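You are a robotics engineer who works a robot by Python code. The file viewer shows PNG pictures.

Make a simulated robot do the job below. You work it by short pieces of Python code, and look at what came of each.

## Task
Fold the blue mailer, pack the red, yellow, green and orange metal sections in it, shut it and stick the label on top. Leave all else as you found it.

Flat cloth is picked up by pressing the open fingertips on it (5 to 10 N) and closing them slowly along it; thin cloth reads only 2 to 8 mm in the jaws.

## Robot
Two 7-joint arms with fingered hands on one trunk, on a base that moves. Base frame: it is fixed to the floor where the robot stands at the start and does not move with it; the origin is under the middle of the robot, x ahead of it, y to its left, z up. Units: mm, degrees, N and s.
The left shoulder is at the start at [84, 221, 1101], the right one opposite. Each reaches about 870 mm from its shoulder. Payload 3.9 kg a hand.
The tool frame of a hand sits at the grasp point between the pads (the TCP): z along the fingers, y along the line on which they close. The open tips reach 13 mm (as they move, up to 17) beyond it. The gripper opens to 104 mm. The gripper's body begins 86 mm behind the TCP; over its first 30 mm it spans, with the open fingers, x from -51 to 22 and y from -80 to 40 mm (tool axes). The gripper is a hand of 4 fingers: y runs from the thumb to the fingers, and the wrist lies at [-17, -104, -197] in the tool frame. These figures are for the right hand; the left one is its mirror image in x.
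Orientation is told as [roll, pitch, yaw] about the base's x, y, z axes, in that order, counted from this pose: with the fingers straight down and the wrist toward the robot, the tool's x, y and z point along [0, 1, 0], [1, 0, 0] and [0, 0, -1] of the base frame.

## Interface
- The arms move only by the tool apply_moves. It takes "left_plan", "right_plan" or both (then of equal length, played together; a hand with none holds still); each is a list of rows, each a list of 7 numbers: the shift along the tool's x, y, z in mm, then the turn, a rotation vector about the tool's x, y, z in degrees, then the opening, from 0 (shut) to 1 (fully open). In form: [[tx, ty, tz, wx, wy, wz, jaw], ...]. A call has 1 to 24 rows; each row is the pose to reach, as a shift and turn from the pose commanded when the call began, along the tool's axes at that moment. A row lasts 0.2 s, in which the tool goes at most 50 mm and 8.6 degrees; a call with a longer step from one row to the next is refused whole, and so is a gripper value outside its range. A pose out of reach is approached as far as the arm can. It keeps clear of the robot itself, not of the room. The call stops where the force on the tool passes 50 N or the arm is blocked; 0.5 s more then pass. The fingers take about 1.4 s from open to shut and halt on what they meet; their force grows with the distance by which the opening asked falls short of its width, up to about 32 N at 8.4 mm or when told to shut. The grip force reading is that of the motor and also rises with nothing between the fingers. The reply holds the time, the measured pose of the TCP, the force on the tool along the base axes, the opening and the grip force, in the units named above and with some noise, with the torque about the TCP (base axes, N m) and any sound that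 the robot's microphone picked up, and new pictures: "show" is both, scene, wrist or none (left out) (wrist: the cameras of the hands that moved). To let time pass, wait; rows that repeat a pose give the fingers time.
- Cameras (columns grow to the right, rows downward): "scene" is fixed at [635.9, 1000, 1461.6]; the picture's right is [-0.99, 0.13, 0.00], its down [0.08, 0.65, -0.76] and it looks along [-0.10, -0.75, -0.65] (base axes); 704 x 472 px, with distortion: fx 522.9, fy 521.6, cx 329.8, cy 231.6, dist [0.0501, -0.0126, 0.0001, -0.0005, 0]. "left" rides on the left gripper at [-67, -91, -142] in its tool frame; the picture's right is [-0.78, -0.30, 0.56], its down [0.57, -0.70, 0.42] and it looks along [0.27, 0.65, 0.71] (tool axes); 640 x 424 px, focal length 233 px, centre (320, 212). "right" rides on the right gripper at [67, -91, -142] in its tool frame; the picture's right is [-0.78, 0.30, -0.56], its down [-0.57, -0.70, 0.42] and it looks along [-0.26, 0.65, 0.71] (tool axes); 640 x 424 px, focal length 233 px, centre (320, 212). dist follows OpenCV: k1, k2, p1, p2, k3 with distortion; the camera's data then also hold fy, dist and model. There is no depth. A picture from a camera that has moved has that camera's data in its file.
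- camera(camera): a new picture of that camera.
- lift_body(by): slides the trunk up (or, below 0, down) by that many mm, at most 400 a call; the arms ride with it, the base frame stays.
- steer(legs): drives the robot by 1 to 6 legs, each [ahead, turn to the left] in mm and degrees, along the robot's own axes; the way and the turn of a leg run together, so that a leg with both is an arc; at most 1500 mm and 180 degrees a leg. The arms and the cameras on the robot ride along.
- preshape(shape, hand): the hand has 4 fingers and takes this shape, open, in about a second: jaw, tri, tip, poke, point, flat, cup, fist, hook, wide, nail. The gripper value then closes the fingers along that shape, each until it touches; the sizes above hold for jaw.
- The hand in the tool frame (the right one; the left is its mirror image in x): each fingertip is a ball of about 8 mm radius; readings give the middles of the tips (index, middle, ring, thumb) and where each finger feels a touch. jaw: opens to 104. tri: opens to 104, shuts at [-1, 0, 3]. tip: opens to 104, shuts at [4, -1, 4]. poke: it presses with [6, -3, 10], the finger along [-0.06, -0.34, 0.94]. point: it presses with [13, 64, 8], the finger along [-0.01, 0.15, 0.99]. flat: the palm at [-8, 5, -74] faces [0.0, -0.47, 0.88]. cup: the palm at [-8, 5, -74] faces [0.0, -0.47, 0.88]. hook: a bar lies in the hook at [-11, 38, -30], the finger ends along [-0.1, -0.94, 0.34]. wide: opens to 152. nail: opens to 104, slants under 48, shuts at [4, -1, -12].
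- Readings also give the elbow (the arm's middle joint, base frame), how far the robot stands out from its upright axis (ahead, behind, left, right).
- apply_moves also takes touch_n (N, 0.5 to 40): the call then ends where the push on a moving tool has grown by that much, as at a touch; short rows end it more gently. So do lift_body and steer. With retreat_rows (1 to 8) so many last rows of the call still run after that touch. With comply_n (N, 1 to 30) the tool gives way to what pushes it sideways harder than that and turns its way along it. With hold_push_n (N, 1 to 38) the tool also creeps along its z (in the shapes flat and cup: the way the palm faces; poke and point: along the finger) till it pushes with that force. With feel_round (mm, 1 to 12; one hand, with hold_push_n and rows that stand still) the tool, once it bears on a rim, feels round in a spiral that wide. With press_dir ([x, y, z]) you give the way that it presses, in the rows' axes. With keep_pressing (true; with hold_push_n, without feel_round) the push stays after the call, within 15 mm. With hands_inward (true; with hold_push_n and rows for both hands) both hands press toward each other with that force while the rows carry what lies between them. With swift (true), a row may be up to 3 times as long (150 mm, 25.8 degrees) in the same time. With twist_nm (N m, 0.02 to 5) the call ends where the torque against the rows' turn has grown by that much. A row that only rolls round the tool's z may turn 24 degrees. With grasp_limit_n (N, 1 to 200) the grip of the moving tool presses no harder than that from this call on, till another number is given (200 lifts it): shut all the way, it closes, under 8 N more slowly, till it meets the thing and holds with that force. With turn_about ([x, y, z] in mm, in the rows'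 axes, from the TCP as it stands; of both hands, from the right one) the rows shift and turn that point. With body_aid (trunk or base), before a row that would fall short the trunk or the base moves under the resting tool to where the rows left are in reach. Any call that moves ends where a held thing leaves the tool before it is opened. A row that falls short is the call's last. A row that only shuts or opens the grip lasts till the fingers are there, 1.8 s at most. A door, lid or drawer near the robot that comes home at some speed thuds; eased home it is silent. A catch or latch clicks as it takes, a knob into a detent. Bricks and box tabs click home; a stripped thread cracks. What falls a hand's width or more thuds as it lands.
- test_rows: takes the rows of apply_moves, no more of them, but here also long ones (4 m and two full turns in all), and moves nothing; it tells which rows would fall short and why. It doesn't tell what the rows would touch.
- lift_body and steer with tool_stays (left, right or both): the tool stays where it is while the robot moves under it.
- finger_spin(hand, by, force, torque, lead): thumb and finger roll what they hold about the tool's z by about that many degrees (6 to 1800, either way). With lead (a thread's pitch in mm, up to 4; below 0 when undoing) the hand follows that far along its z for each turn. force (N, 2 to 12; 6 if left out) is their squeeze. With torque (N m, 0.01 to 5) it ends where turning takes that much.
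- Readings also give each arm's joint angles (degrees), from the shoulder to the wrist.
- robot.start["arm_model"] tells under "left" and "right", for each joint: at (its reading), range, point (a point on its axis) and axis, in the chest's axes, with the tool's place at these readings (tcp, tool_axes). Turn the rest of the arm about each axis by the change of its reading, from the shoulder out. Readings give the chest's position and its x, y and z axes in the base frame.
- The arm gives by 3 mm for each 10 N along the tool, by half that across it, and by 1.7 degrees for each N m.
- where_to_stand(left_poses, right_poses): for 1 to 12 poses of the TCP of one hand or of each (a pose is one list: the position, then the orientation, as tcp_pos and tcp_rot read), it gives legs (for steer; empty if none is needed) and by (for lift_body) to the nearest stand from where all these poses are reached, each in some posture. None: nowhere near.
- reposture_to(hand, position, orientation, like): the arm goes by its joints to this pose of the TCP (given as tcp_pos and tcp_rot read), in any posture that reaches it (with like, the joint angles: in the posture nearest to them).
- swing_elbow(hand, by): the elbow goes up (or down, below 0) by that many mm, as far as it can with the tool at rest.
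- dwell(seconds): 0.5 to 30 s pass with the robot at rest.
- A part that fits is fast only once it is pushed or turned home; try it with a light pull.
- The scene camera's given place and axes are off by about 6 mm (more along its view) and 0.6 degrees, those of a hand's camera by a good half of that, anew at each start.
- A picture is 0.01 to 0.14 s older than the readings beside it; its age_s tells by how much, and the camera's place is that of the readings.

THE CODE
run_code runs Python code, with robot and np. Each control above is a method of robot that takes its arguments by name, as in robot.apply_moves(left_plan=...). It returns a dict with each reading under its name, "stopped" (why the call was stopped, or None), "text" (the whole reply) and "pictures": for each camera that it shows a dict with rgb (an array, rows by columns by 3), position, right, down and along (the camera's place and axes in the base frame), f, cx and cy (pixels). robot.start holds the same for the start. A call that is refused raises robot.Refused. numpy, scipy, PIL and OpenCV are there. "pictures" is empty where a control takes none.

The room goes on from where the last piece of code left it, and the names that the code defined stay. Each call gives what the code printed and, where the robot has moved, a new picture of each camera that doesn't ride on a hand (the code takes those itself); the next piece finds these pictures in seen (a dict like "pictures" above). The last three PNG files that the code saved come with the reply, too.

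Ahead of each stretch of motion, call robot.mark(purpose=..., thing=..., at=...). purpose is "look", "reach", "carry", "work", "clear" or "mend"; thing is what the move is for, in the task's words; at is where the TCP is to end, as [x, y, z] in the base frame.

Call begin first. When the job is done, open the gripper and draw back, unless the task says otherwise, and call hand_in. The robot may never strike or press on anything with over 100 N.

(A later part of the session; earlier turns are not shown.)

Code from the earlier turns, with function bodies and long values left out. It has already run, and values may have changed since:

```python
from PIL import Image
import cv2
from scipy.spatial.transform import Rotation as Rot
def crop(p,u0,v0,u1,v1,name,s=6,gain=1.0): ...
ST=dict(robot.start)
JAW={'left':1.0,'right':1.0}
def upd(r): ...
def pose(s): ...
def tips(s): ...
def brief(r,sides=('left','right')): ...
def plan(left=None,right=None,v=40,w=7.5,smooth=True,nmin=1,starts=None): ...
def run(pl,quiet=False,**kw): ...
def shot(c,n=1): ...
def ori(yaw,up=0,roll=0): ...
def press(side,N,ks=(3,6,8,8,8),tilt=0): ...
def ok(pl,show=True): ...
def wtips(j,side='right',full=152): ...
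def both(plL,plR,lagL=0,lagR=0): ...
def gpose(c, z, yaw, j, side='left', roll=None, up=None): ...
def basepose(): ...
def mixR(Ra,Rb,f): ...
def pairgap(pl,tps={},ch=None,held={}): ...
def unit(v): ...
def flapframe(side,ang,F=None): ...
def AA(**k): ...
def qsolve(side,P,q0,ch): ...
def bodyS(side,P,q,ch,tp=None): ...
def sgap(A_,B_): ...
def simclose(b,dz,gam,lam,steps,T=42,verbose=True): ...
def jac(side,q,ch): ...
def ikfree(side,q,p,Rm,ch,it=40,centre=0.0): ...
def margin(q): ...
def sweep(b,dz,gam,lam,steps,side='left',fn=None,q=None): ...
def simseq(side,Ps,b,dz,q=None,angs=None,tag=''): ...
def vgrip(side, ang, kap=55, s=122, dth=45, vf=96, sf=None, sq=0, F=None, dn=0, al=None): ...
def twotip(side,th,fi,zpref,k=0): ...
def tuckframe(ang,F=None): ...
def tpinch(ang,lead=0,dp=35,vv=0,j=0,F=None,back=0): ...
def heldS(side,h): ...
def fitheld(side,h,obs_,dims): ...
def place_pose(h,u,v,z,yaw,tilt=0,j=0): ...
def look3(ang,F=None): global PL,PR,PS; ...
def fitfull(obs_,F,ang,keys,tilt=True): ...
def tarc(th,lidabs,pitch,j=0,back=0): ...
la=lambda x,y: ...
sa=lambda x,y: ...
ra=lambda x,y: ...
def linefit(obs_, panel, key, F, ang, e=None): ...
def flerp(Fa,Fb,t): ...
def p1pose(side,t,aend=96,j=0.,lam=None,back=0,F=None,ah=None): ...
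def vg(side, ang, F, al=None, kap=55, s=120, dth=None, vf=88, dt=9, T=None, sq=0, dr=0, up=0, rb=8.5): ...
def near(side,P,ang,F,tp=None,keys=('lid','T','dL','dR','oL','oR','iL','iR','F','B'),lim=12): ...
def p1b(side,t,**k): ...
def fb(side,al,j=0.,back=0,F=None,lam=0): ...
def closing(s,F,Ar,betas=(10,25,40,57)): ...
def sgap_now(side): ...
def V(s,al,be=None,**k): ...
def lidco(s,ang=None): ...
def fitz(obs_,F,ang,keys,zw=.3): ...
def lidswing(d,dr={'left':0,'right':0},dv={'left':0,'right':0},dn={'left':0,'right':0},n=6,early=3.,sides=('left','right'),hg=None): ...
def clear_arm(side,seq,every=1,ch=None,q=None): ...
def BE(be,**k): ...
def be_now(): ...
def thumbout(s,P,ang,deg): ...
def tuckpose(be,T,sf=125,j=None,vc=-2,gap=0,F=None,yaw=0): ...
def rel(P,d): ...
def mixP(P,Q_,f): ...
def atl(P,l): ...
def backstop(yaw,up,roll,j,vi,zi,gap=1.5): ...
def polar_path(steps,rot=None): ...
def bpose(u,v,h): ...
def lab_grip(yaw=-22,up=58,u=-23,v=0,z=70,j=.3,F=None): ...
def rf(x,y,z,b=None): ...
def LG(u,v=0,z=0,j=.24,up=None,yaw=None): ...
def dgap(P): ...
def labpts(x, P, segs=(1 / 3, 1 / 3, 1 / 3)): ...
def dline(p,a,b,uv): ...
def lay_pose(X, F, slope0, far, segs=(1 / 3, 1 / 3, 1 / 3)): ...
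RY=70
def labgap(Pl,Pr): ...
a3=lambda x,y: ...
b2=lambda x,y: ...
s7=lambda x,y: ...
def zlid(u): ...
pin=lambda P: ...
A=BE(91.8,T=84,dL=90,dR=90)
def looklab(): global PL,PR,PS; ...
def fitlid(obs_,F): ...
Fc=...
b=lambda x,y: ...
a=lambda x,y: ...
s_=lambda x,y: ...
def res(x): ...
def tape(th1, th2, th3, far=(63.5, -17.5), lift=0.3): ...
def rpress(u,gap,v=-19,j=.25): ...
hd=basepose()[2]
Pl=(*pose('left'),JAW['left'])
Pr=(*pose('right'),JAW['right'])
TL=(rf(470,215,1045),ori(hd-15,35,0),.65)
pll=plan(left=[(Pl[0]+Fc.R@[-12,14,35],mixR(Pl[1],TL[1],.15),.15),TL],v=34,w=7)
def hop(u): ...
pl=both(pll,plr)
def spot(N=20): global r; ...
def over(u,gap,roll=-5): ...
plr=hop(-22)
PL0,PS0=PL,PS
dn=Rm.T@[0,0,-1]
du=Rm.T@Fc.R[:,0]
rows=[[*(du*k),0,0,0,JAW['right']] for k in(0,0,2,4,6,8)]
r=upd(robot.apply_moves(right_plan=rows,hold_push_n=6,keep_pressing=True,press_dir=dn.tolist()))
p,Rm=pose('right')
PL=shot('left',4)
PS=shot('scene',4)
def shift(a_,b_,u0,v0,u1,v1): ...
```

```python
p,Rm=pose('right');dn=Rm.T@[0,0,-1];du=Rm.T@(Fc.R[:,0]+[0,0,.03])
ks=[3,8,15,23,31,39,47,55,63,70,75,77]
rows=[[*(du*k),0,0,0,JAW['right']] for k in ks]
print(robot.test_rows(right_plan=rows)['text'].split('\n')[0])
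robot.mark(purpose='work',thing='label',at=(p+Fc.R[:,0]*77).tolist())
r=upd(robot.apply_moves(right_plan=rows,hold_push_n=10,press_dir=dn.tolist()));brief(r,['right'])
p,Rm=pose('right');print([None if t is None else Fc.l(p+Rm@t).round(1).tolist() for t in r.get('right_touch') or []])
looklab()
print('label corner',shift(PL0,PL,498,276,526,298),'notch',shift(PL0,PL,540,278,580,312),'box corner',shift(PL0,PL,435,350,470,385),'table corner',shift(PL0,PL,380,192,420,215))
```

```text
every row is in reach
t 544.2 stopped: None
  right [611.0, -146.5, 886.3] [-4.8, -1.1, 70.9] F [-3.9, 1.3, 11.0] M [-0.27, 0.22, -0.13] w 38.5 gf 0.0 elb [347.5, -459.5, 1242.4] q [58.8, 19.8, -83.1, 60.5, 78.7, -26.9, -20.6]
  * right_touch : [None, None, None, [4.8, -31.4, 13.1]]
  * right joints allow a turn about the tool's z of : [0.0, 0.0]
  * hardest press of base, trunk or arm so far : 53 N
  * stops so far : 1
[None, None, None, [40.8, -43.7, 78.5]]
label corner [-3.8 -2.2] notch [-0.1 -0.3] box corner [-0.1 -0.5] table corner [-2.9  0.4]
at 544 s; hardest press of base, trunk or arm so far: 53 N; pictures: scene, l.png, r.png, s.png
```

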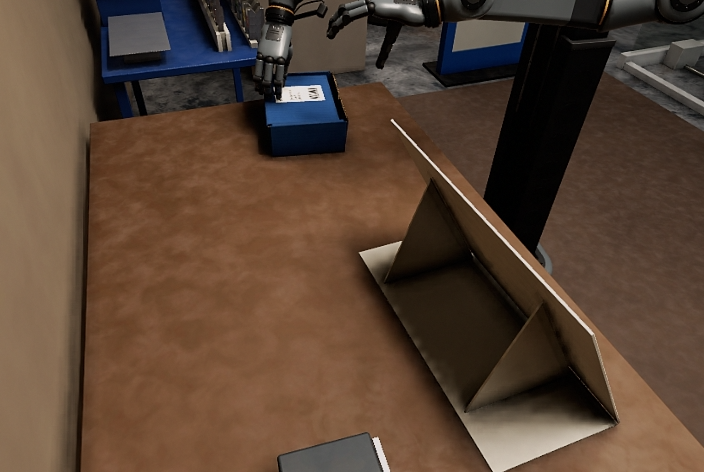

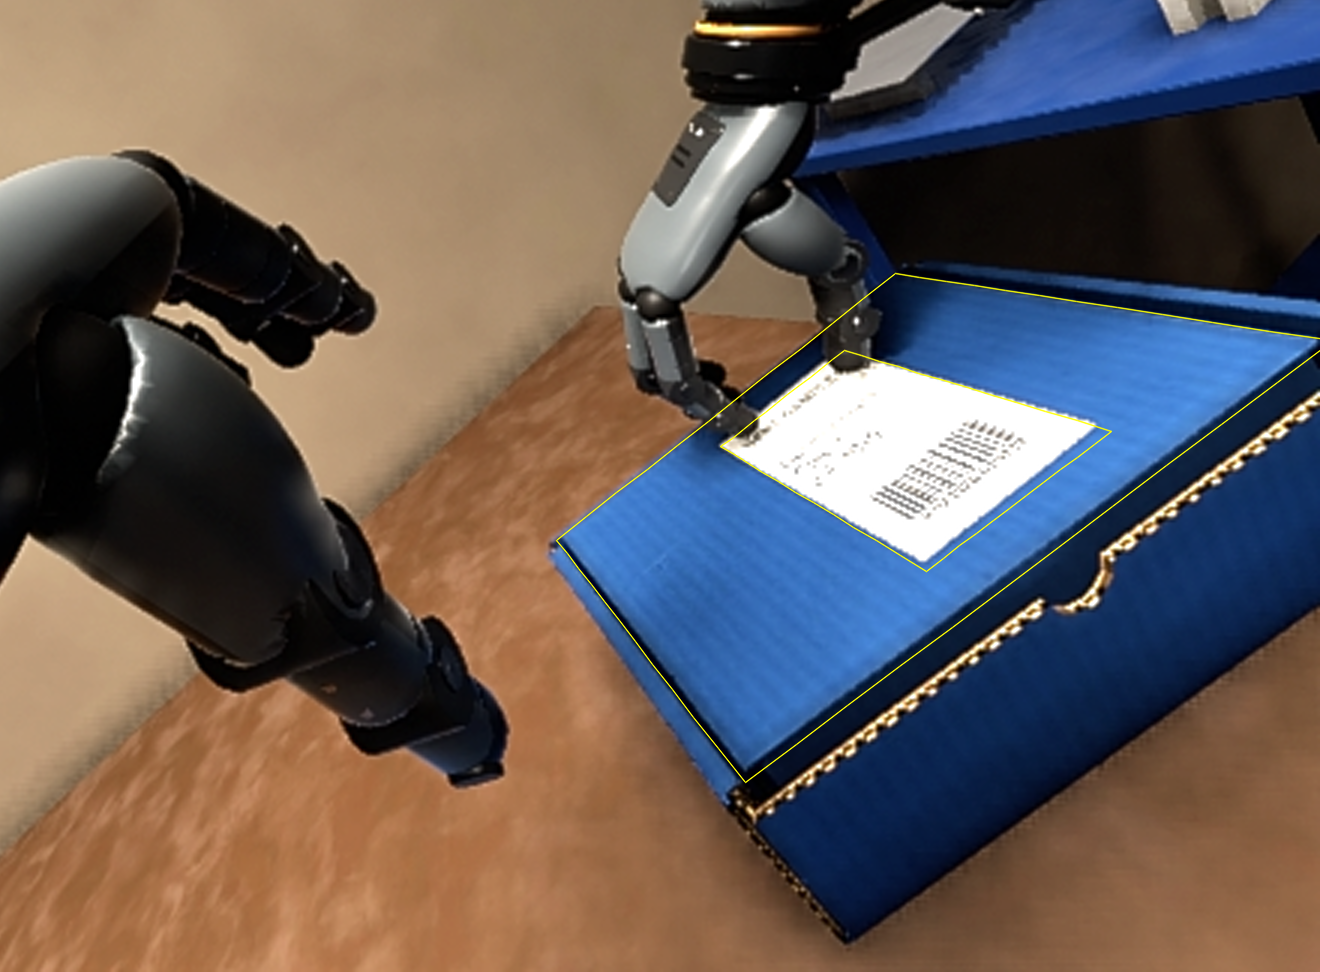

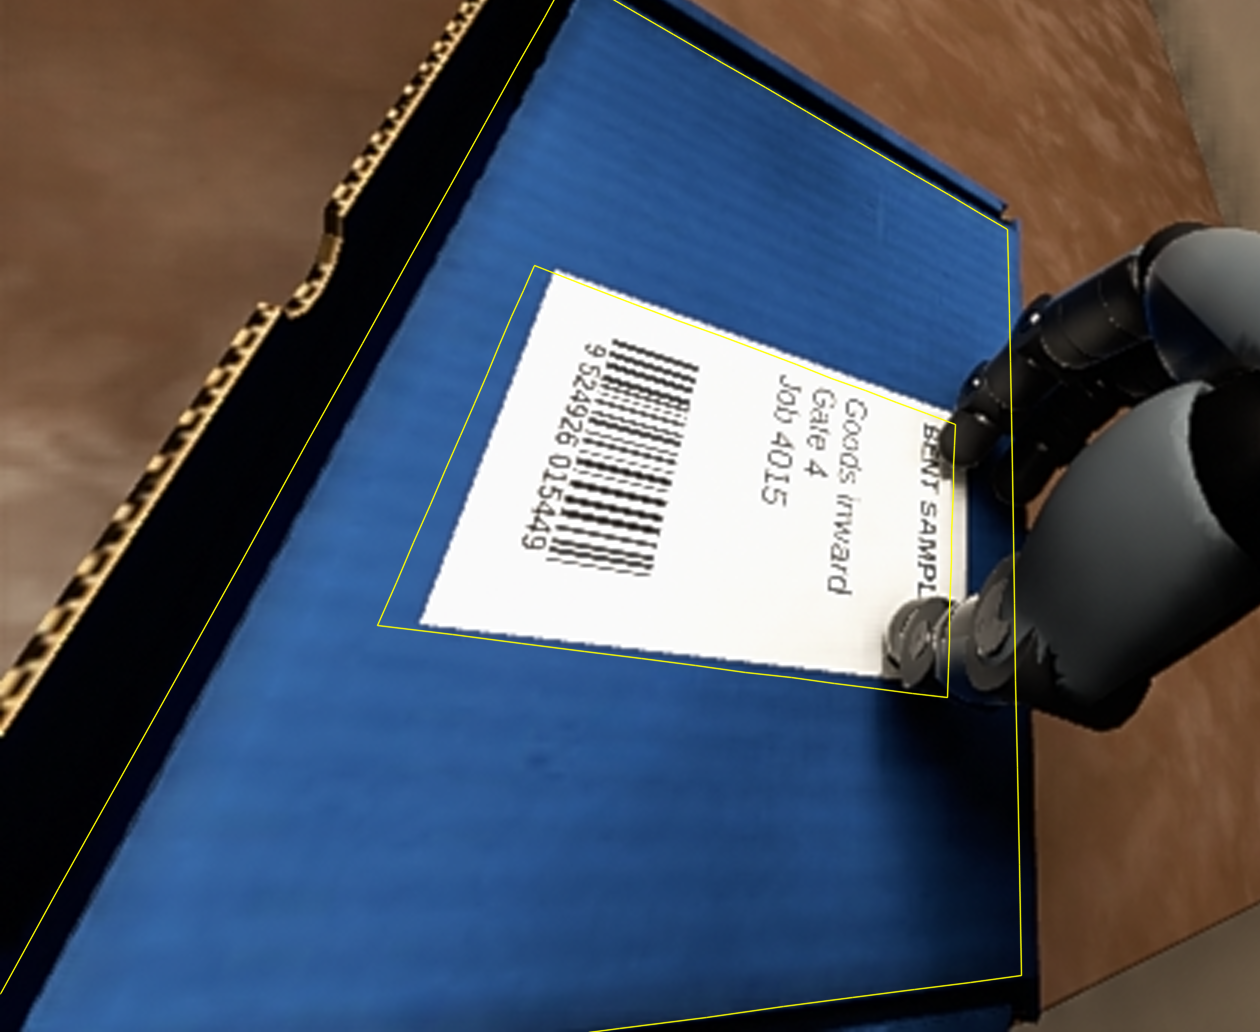

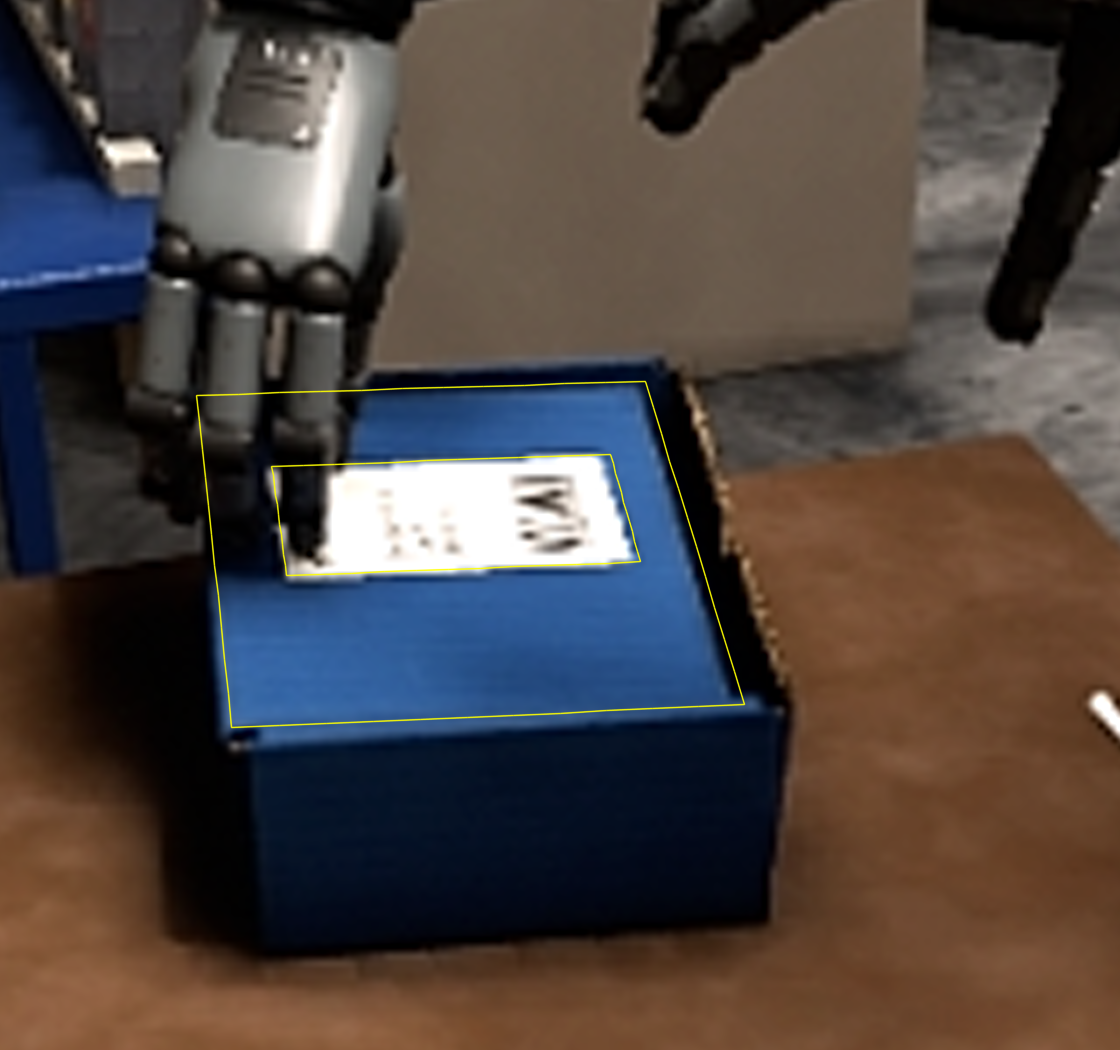

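```python
print(pose('right'), pose('left'))
looklab()
```

```text
(array([ 611. , -146.5,  886.3]), array([[-0.9,  0.3,  0.1],
       [ 0.3,  0.9, -0. ],
       [-0.1,  0. , -1. ]])) (array([ 456.8,    9.9, 1044.5]), array([[ 0.2,  0.8,  0.6],
       [ 1. , -0.2, -0.1],
       [-0. ,  0.6, -0.8]]))
at 544 s; hardest press of base, trunk or arm so far: 53 N; pictures: l.png, r.png, s.png
```

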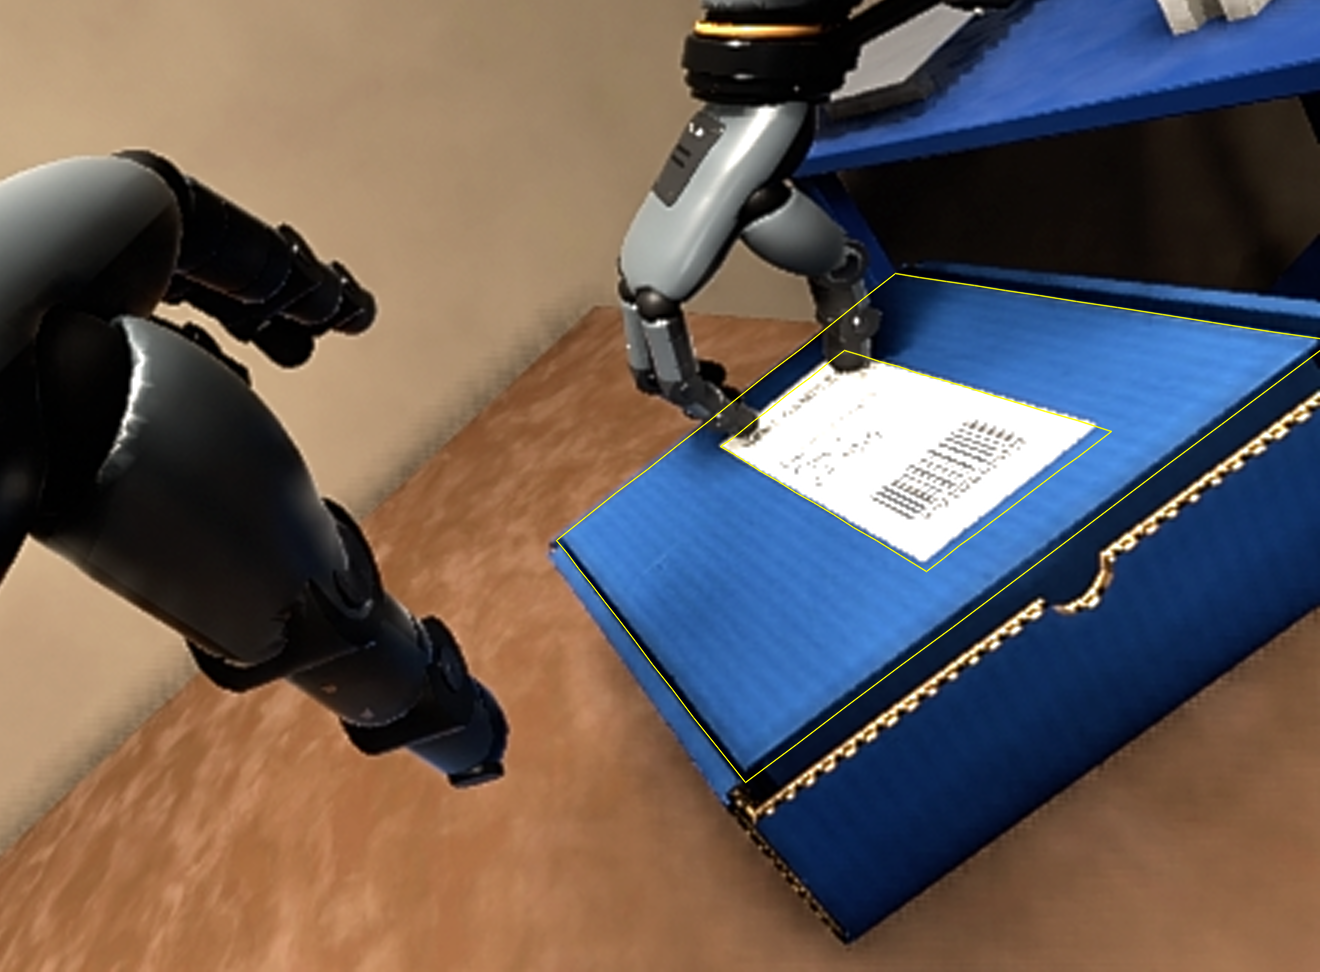

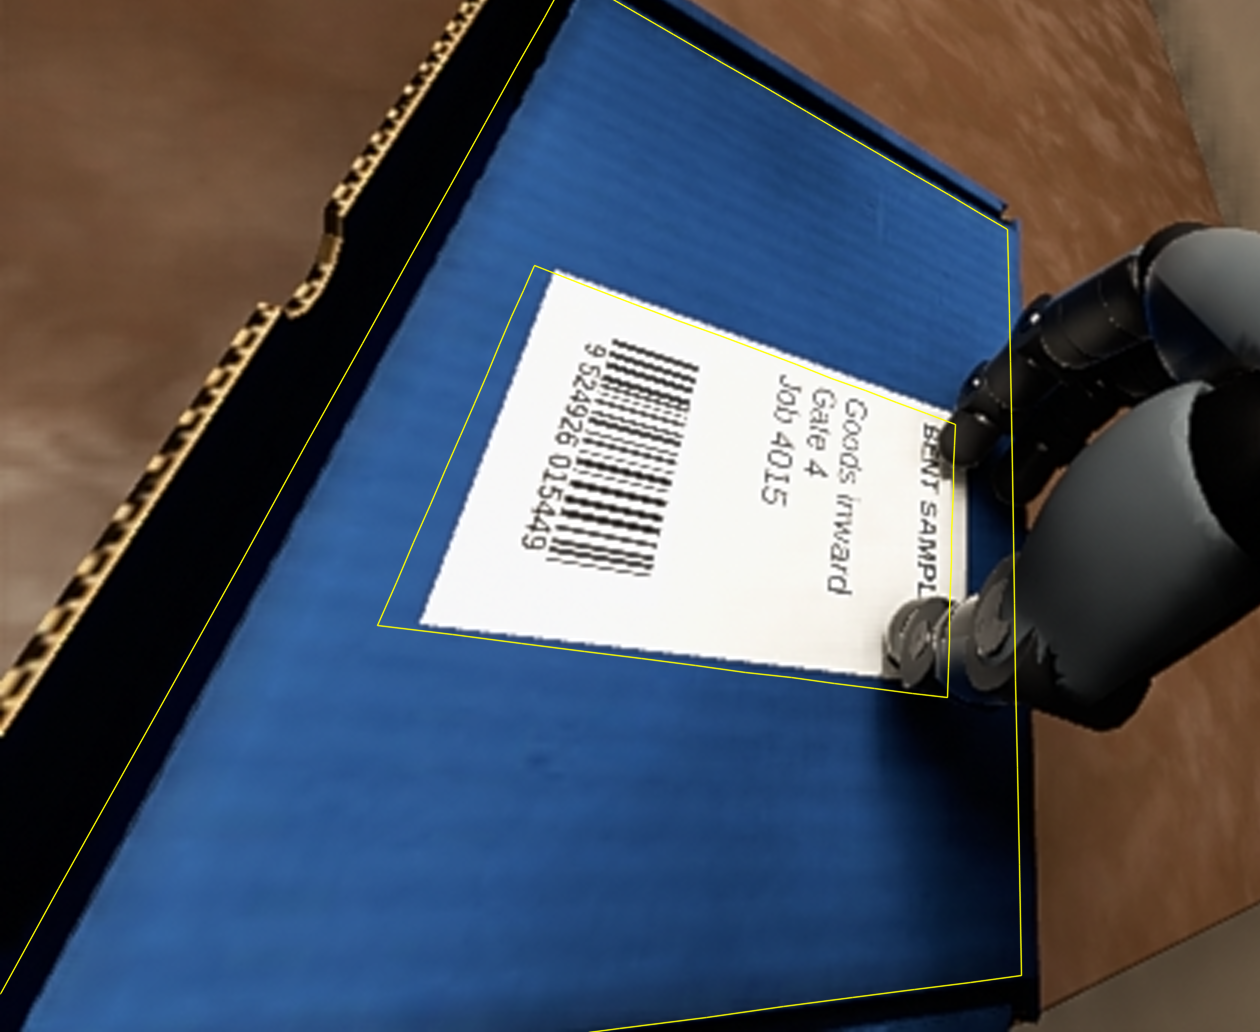

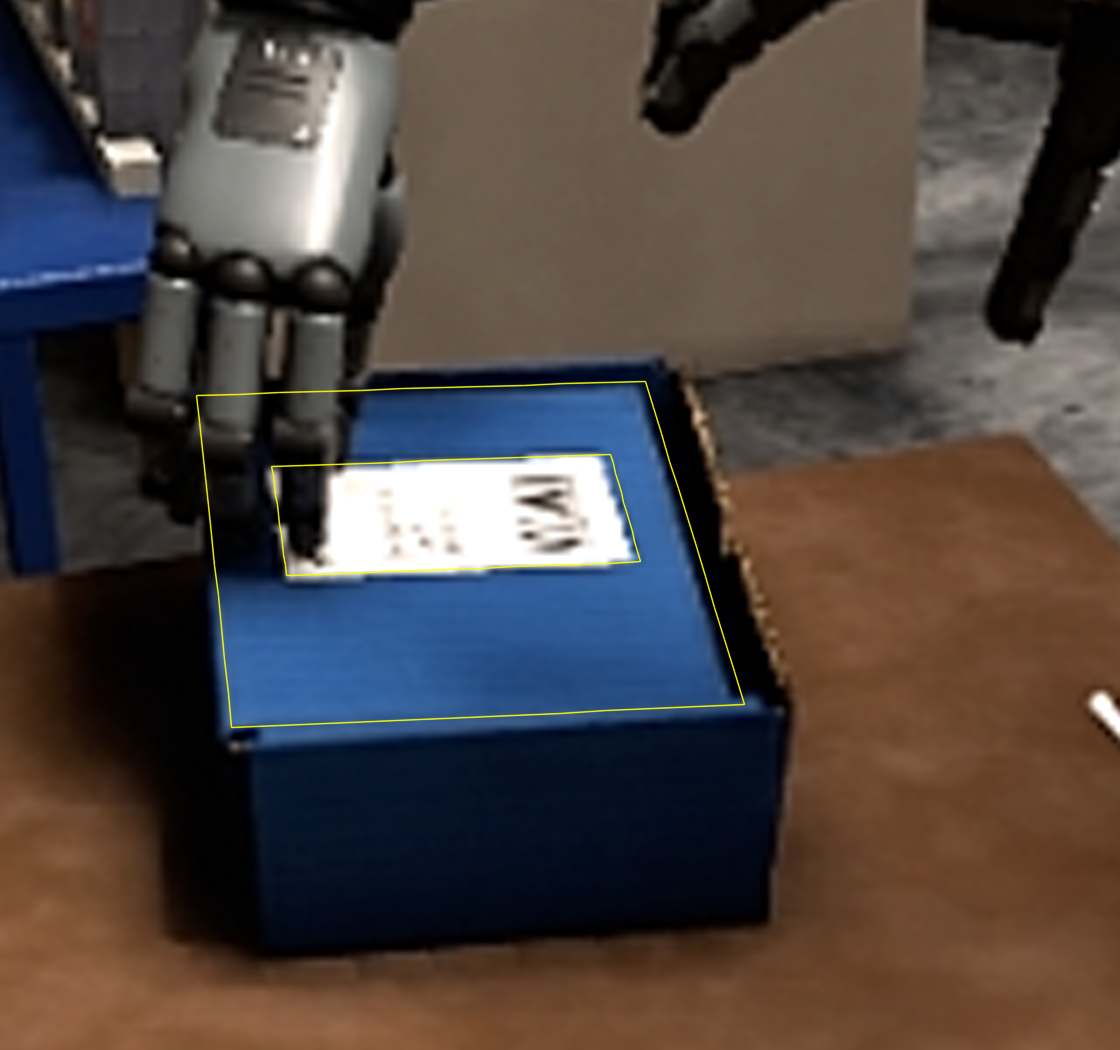

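```python
T=tips('right')
print(T)
try:
    L=(np.array(T)-Fc.w(np.zeros((1,3))))@Fc.R
    print(L, [zlid(u) for u in L[:,0]])
except Exception as e: print(e)
print(ST['text'] if 'text' in ST else ST.keys())
```

```text
[[ 612.  -118.1  881.9]
 [ 630.7 -123.9  883.5]
 [ 649.5 -130.8  889.5]
 [ 601.3 -172.4  882.4]]
[[ 56.3  12.7  88.2]
 [ 74.9   6.6  89.7]
 [ 93.6  -0.6  95.7]
 [ 44.8 -41.4  88.7]] [np.float64(79.37256098329041), np.float64(79.95275408927323), np.float64(80.53905847603102), np.float64(79.01247596265662)]
clock: 544.2
left_tcp_pos: [456.8, 9.9, 1044.5]
left_tcp_rot: [-0.3, -35.2, -12.1]
left_ft_force: [0.1, 0.7, -0.3]
left_moment: [0.02, 0.02, 0.01]
left_grip_width: 100.8
left_finger_force: 0.0
left_shape: wide
left_fingertips: [[-11.8, 52.9, 4.5], [11.2, 56.6, 3.6], [35.2, 56.7, 1.0], [-0.1, -57.9, 2.3]]
left_joint angles: [-29.5, 28.9, -17.1, 128.7, -2.3, -20.1, 21.1]
left_elbow: [-73.8, 118.6, 1143.6]
right_tcp_pos: [611.0, -146.5, 886.3]
right_tcp_rot: [-4.8, -1.1, 70.9]
right_ft_force: [-3.9, 1.3, 11.0]
right_moment: [-0.27, 0.22, -0.13]
right_grip_width: 38.5
right_finger_force: 0.0
right_shape: wide
right_fingertips: [[8.7, 27.1, 4.2], [-10.9, 27.7, 4.3], [-31.4, 27.5, 0.0], [1.0, -27.7, 3.3]]
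right_touch: [-, -, -, [4.8, -31.4, 13.1]]
right_joint angles: [58.8, 19.8, -83.1, 60.5, 78.7, -26.9, -20.6]
right_elbow: [347.5, -459.5, 1242.4]
right joints allow a turn about the tool's z of: [0.0, 0.0]
trunk travel left (down, up): [-828.0, 112.0]
robot x, y, heading: [-0.9, -225.4, 2.5]
stands out: [678.0, 237.0, 418.0, 321.0]
chest position: [-4.7, -226.7, 1381.0]
chest axes: [[0.999, 0.0455, 0.002], [-0.0455, 0.999, -0.0001], [-0.002, 0.0, 1.0]]
hardest press of base, trunk or arm so far: 53 N
stops so far: 1
at 544 s; hardest press of base, trunk or arm so far: 53 N; pictures: none, as the robot has not moved
```

```python
p,Rm=pose('right')
d=Fc.R@np.array([-16.,0,-0.5])
robot.mark(purpose='mend',thing='lid of the blue mailer',at=(p+d).round().tolist())
dn=Rm.T@[0,0,-1]
rows=[[*(Rm.T@d*f),0,0,0,JAW['right']] for f in (0.2,0.5,0.8,1.0)]
PL1=PL
r=upd(robot.apply_moves(right_plan=rows,hold_push_n=10,press_dir=dn.tolist()));brief(r,['right'])
looklab()
```

```text
t 545.5 stopped: None
  right [599.8, -147.4, 886.0] [-5.3, -1.4, 71.1] F [3.4, 0.1, 10.2] M [0.0, 0.03, 0.05] w 40.0 gf 0.0 elb [342.0, -474.6, 1238.0] q [57.5, 22.4, -84.2, 65.8, 72.1, -25.6, -14.2]
  * right_touch : [[13.8, 27.5, 13.2], None, None, [2.6, -32.6, 12.7]]
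  * right joints allow a turn about the tool's z of : [0.0, 0.0]
  * hardest press of base, trunk or arm so far : 53 N
  * stops so far : 1
at 545 s; hardest press of base, trunk or arm so far: 53 N; pictures: scene, l.png, r.png, s.png
```

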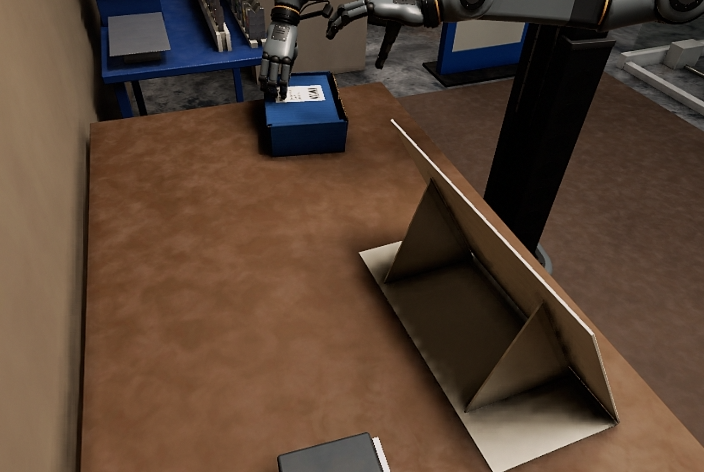

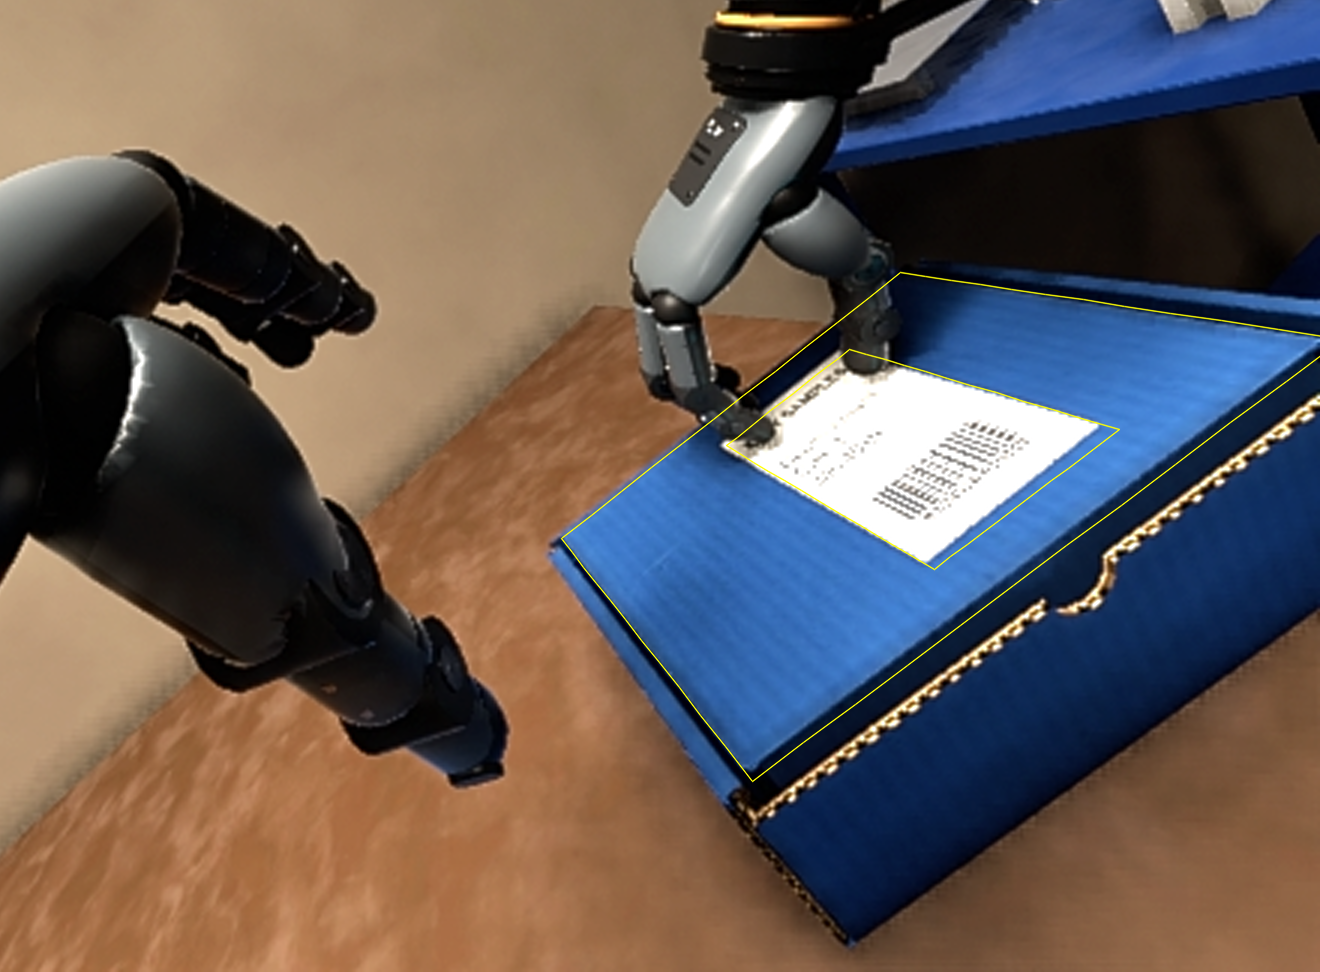

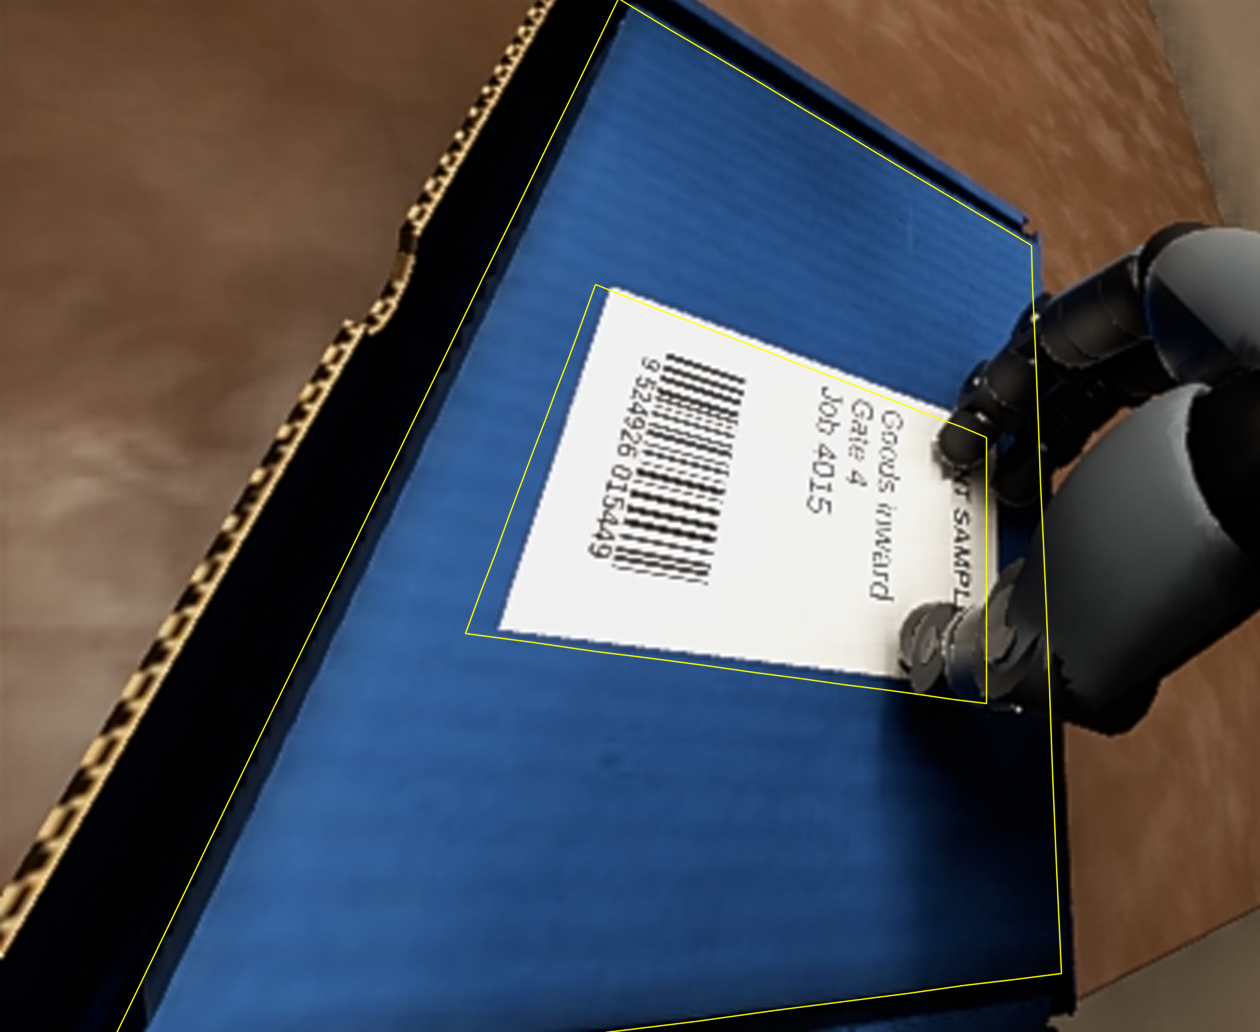

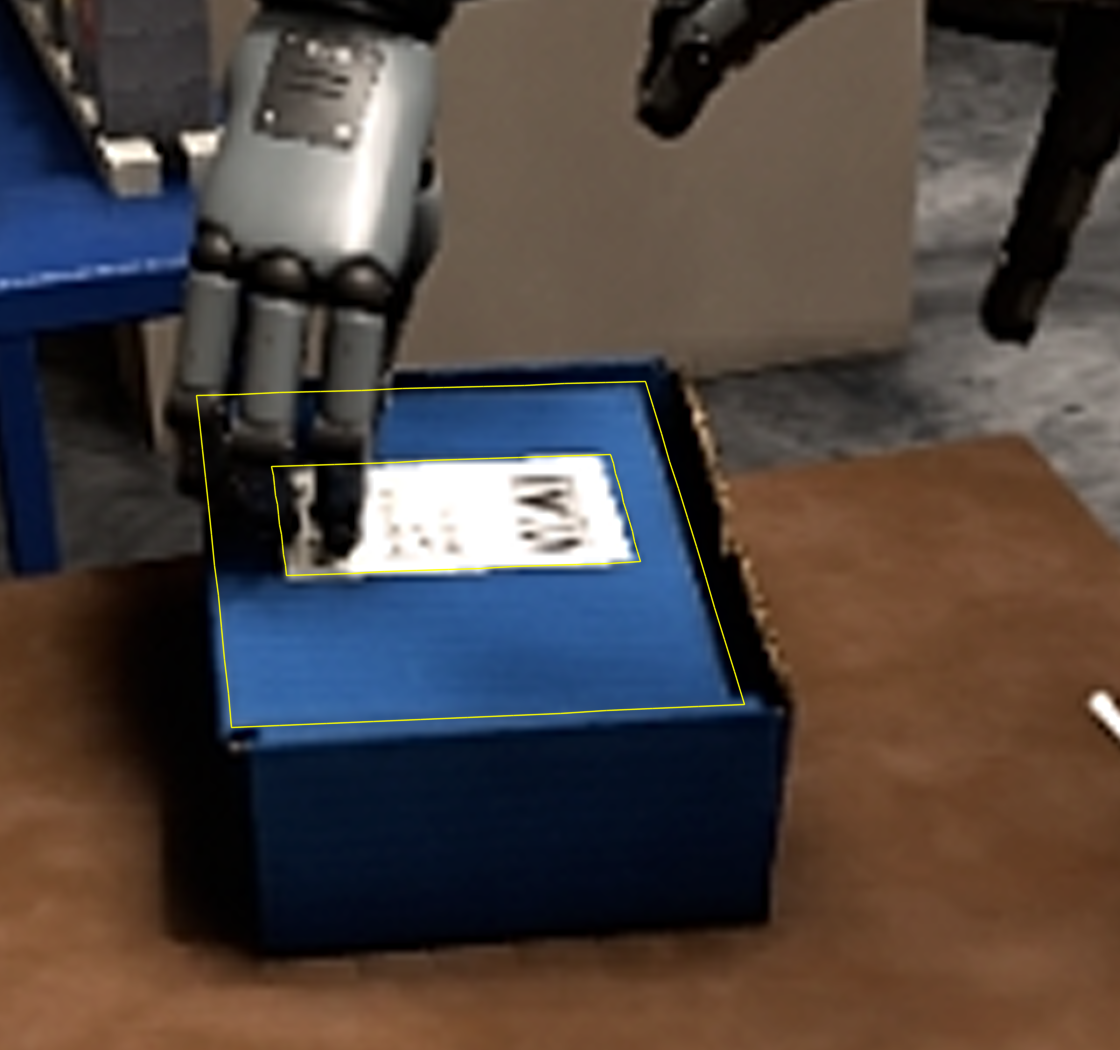

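```python
p,Rm=pose('right')
P1=(p+np.array([3.,0,22]),Rm,JAW['right'])
robot.mark(purpose='clear',thing='label',at=P1[0].round().tolist())
r=run(plan(right=[P1],v=15,nmin=2))
looklab()
print(shift(PL1,PL,480,230,545,275), shift(PL1,PL,540,280,600,320))
```

```text
t 546.4 stopped: None
  right [600.6, -148.9, 902.4] [-5.1, -1.4, 70.9] F [0.8, -0.1, 0.1] M [0.0, -0.02, -0.01] w 39.3 gf 0.0 elb [344.8, -482.5, 1244.4] q [58.4, 24.6, -83.4, 69.3, 71.0, -27.4, -12.0]
  * right joints allow a turn about the tool's z of : [0.0, 0.0]
  * hardest press of base, trunk or arm so far : 53 N
  * stops so far : 1
[0.8 0.1] [1.4 0.4]
at 546 s; hardest press of base, trunk or arm so far: 53 N; pictures: scene, l.png, r.png, s.png
```

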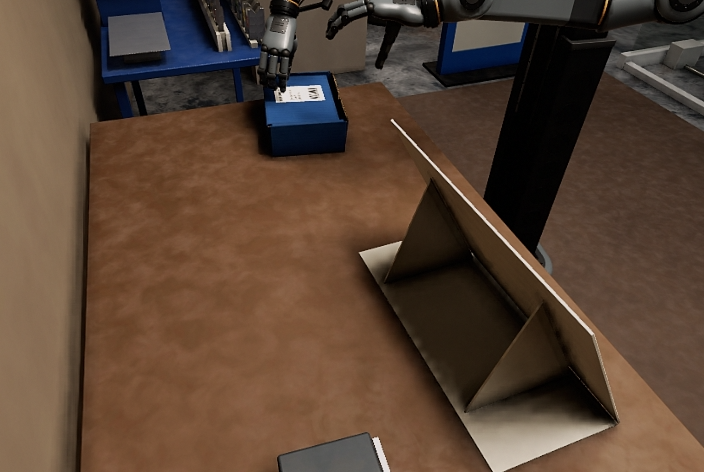

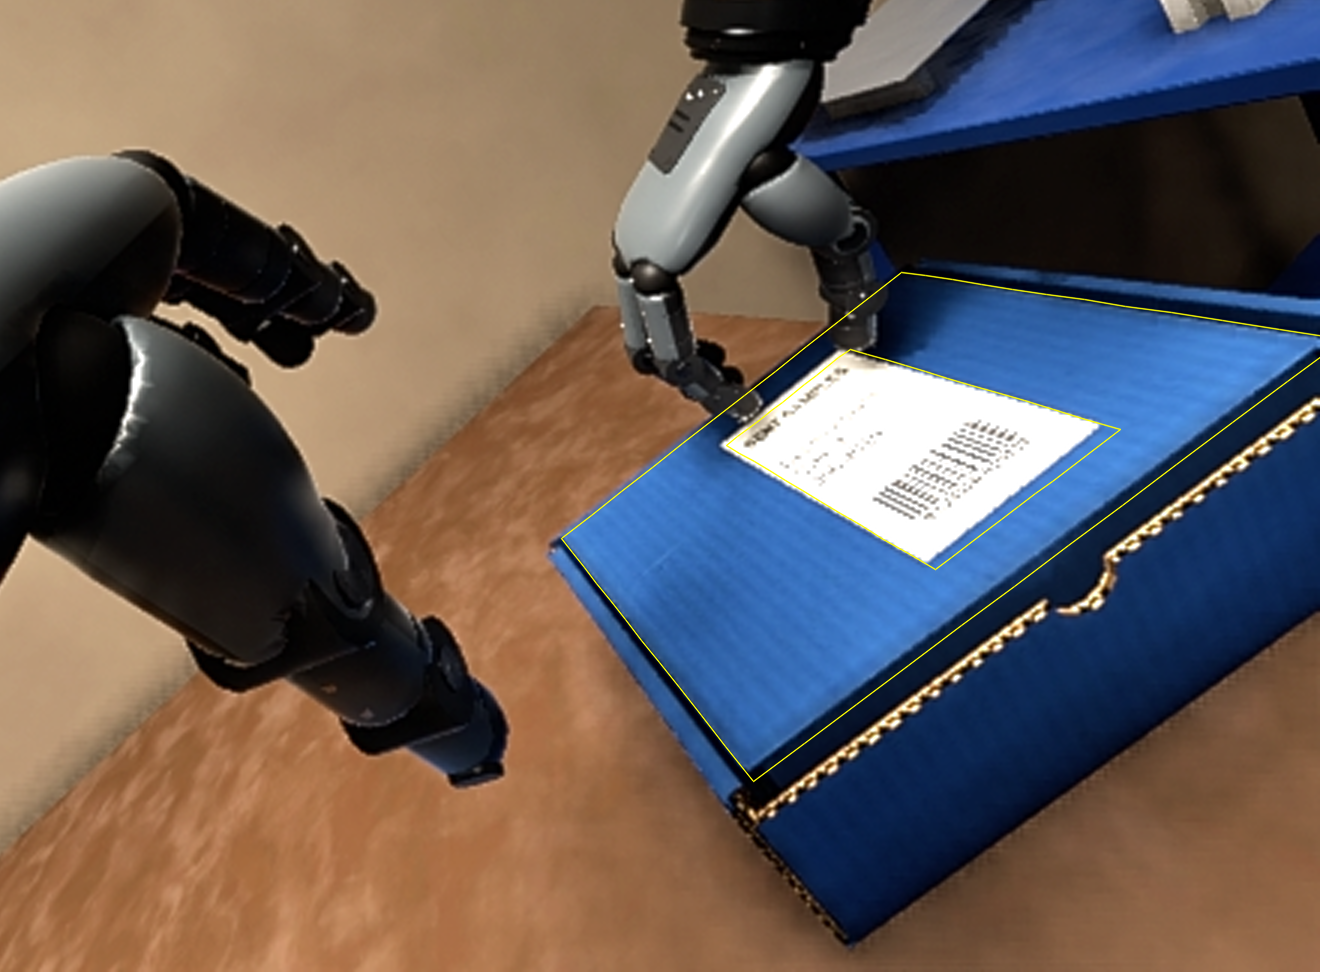

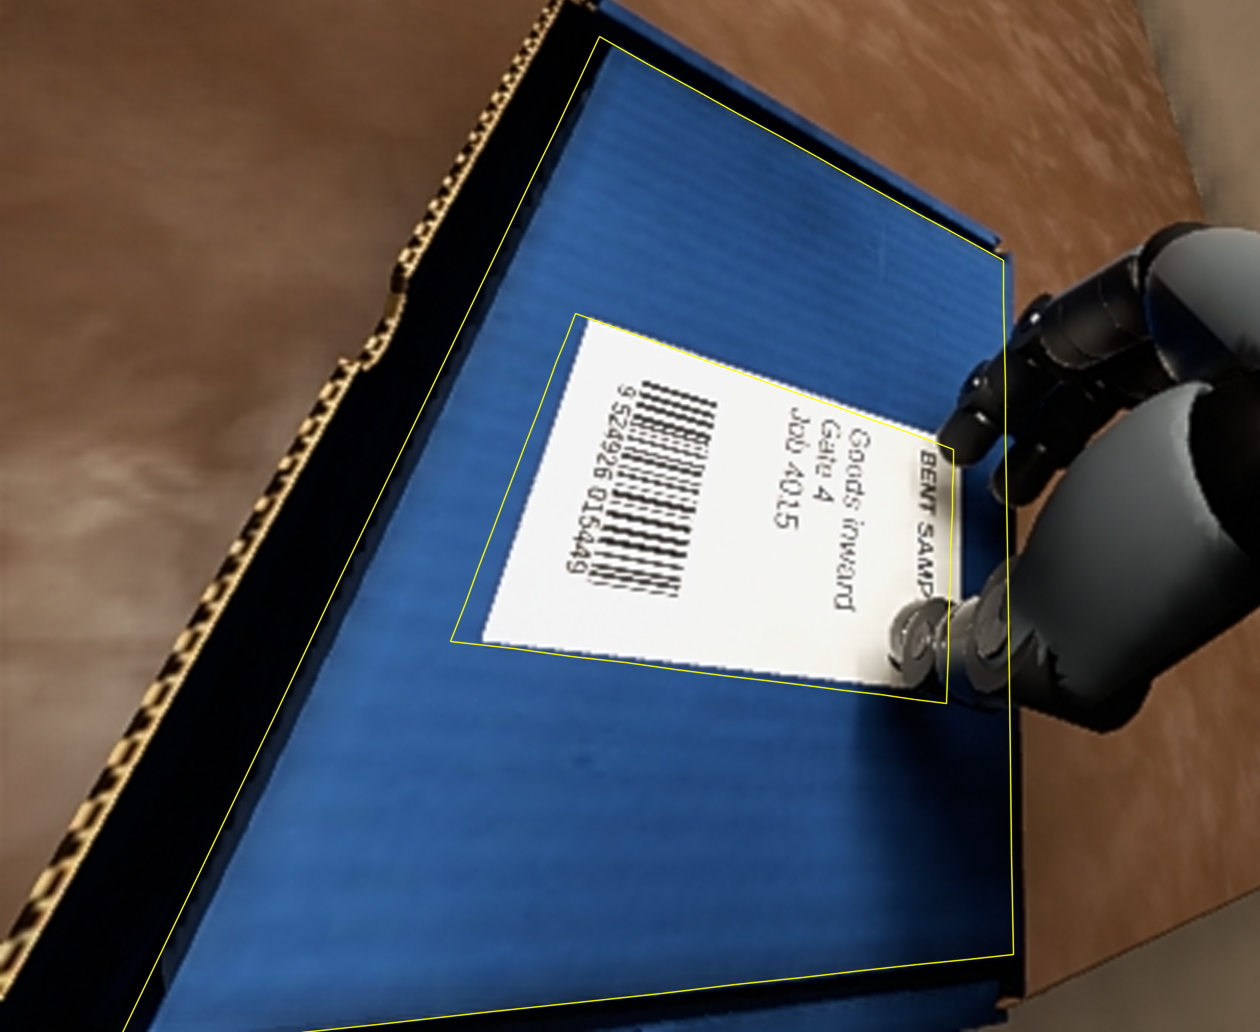

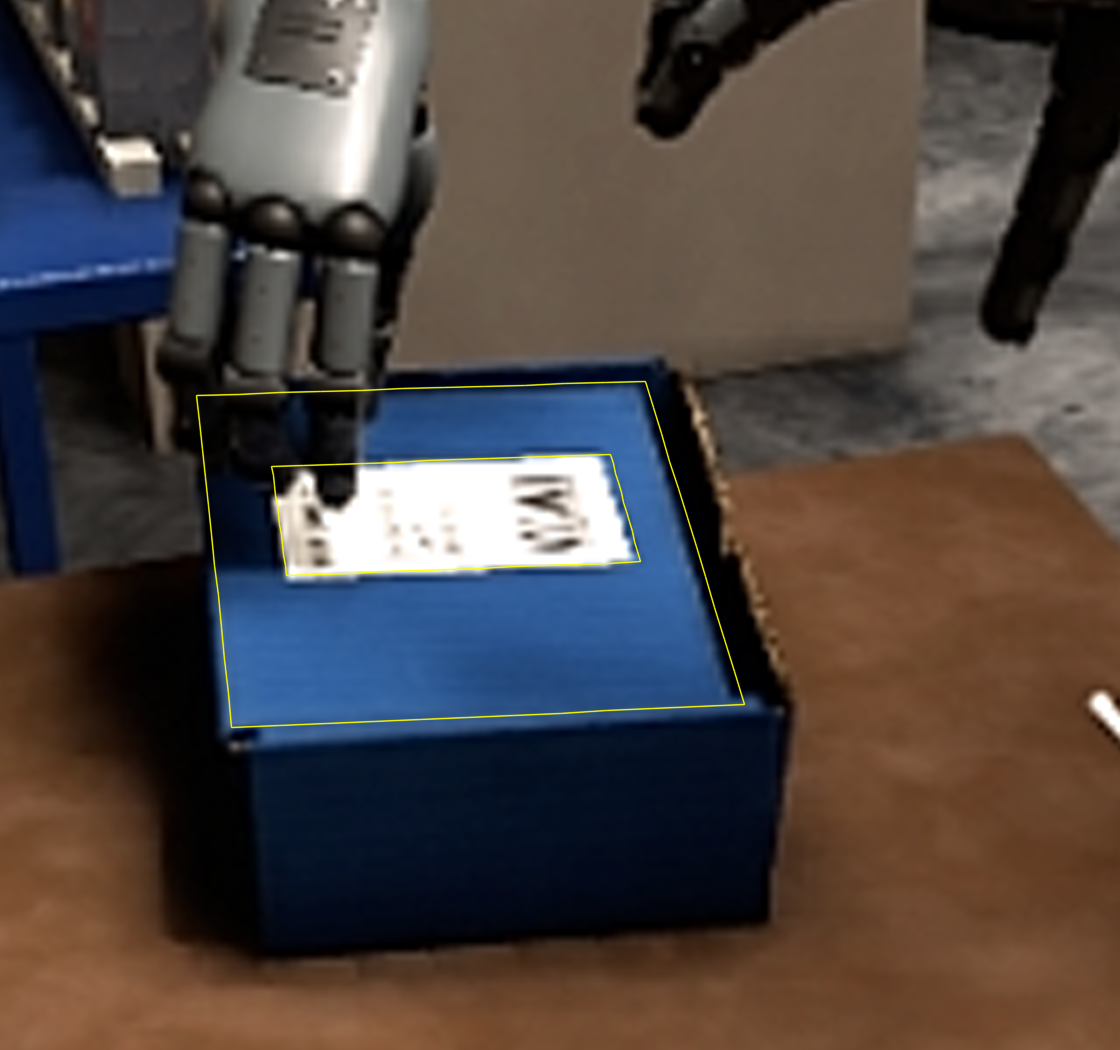

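```python
PS=shot('scene',12)
crop(PS,255,60,355,165,'s.png',12,gain=2.2)
PR=shot('right',6); crop(PR,150,0,420,200,'r.png',5,gain=1.8)
PL=shot('left',6); crop(PL,370,260,560,424,'l.png',7,gain=2.2)
```

```text
at 546 s; hardest press of base, trunk or arm so far: 53 N; pictures: s.png, r.png, l.png
```

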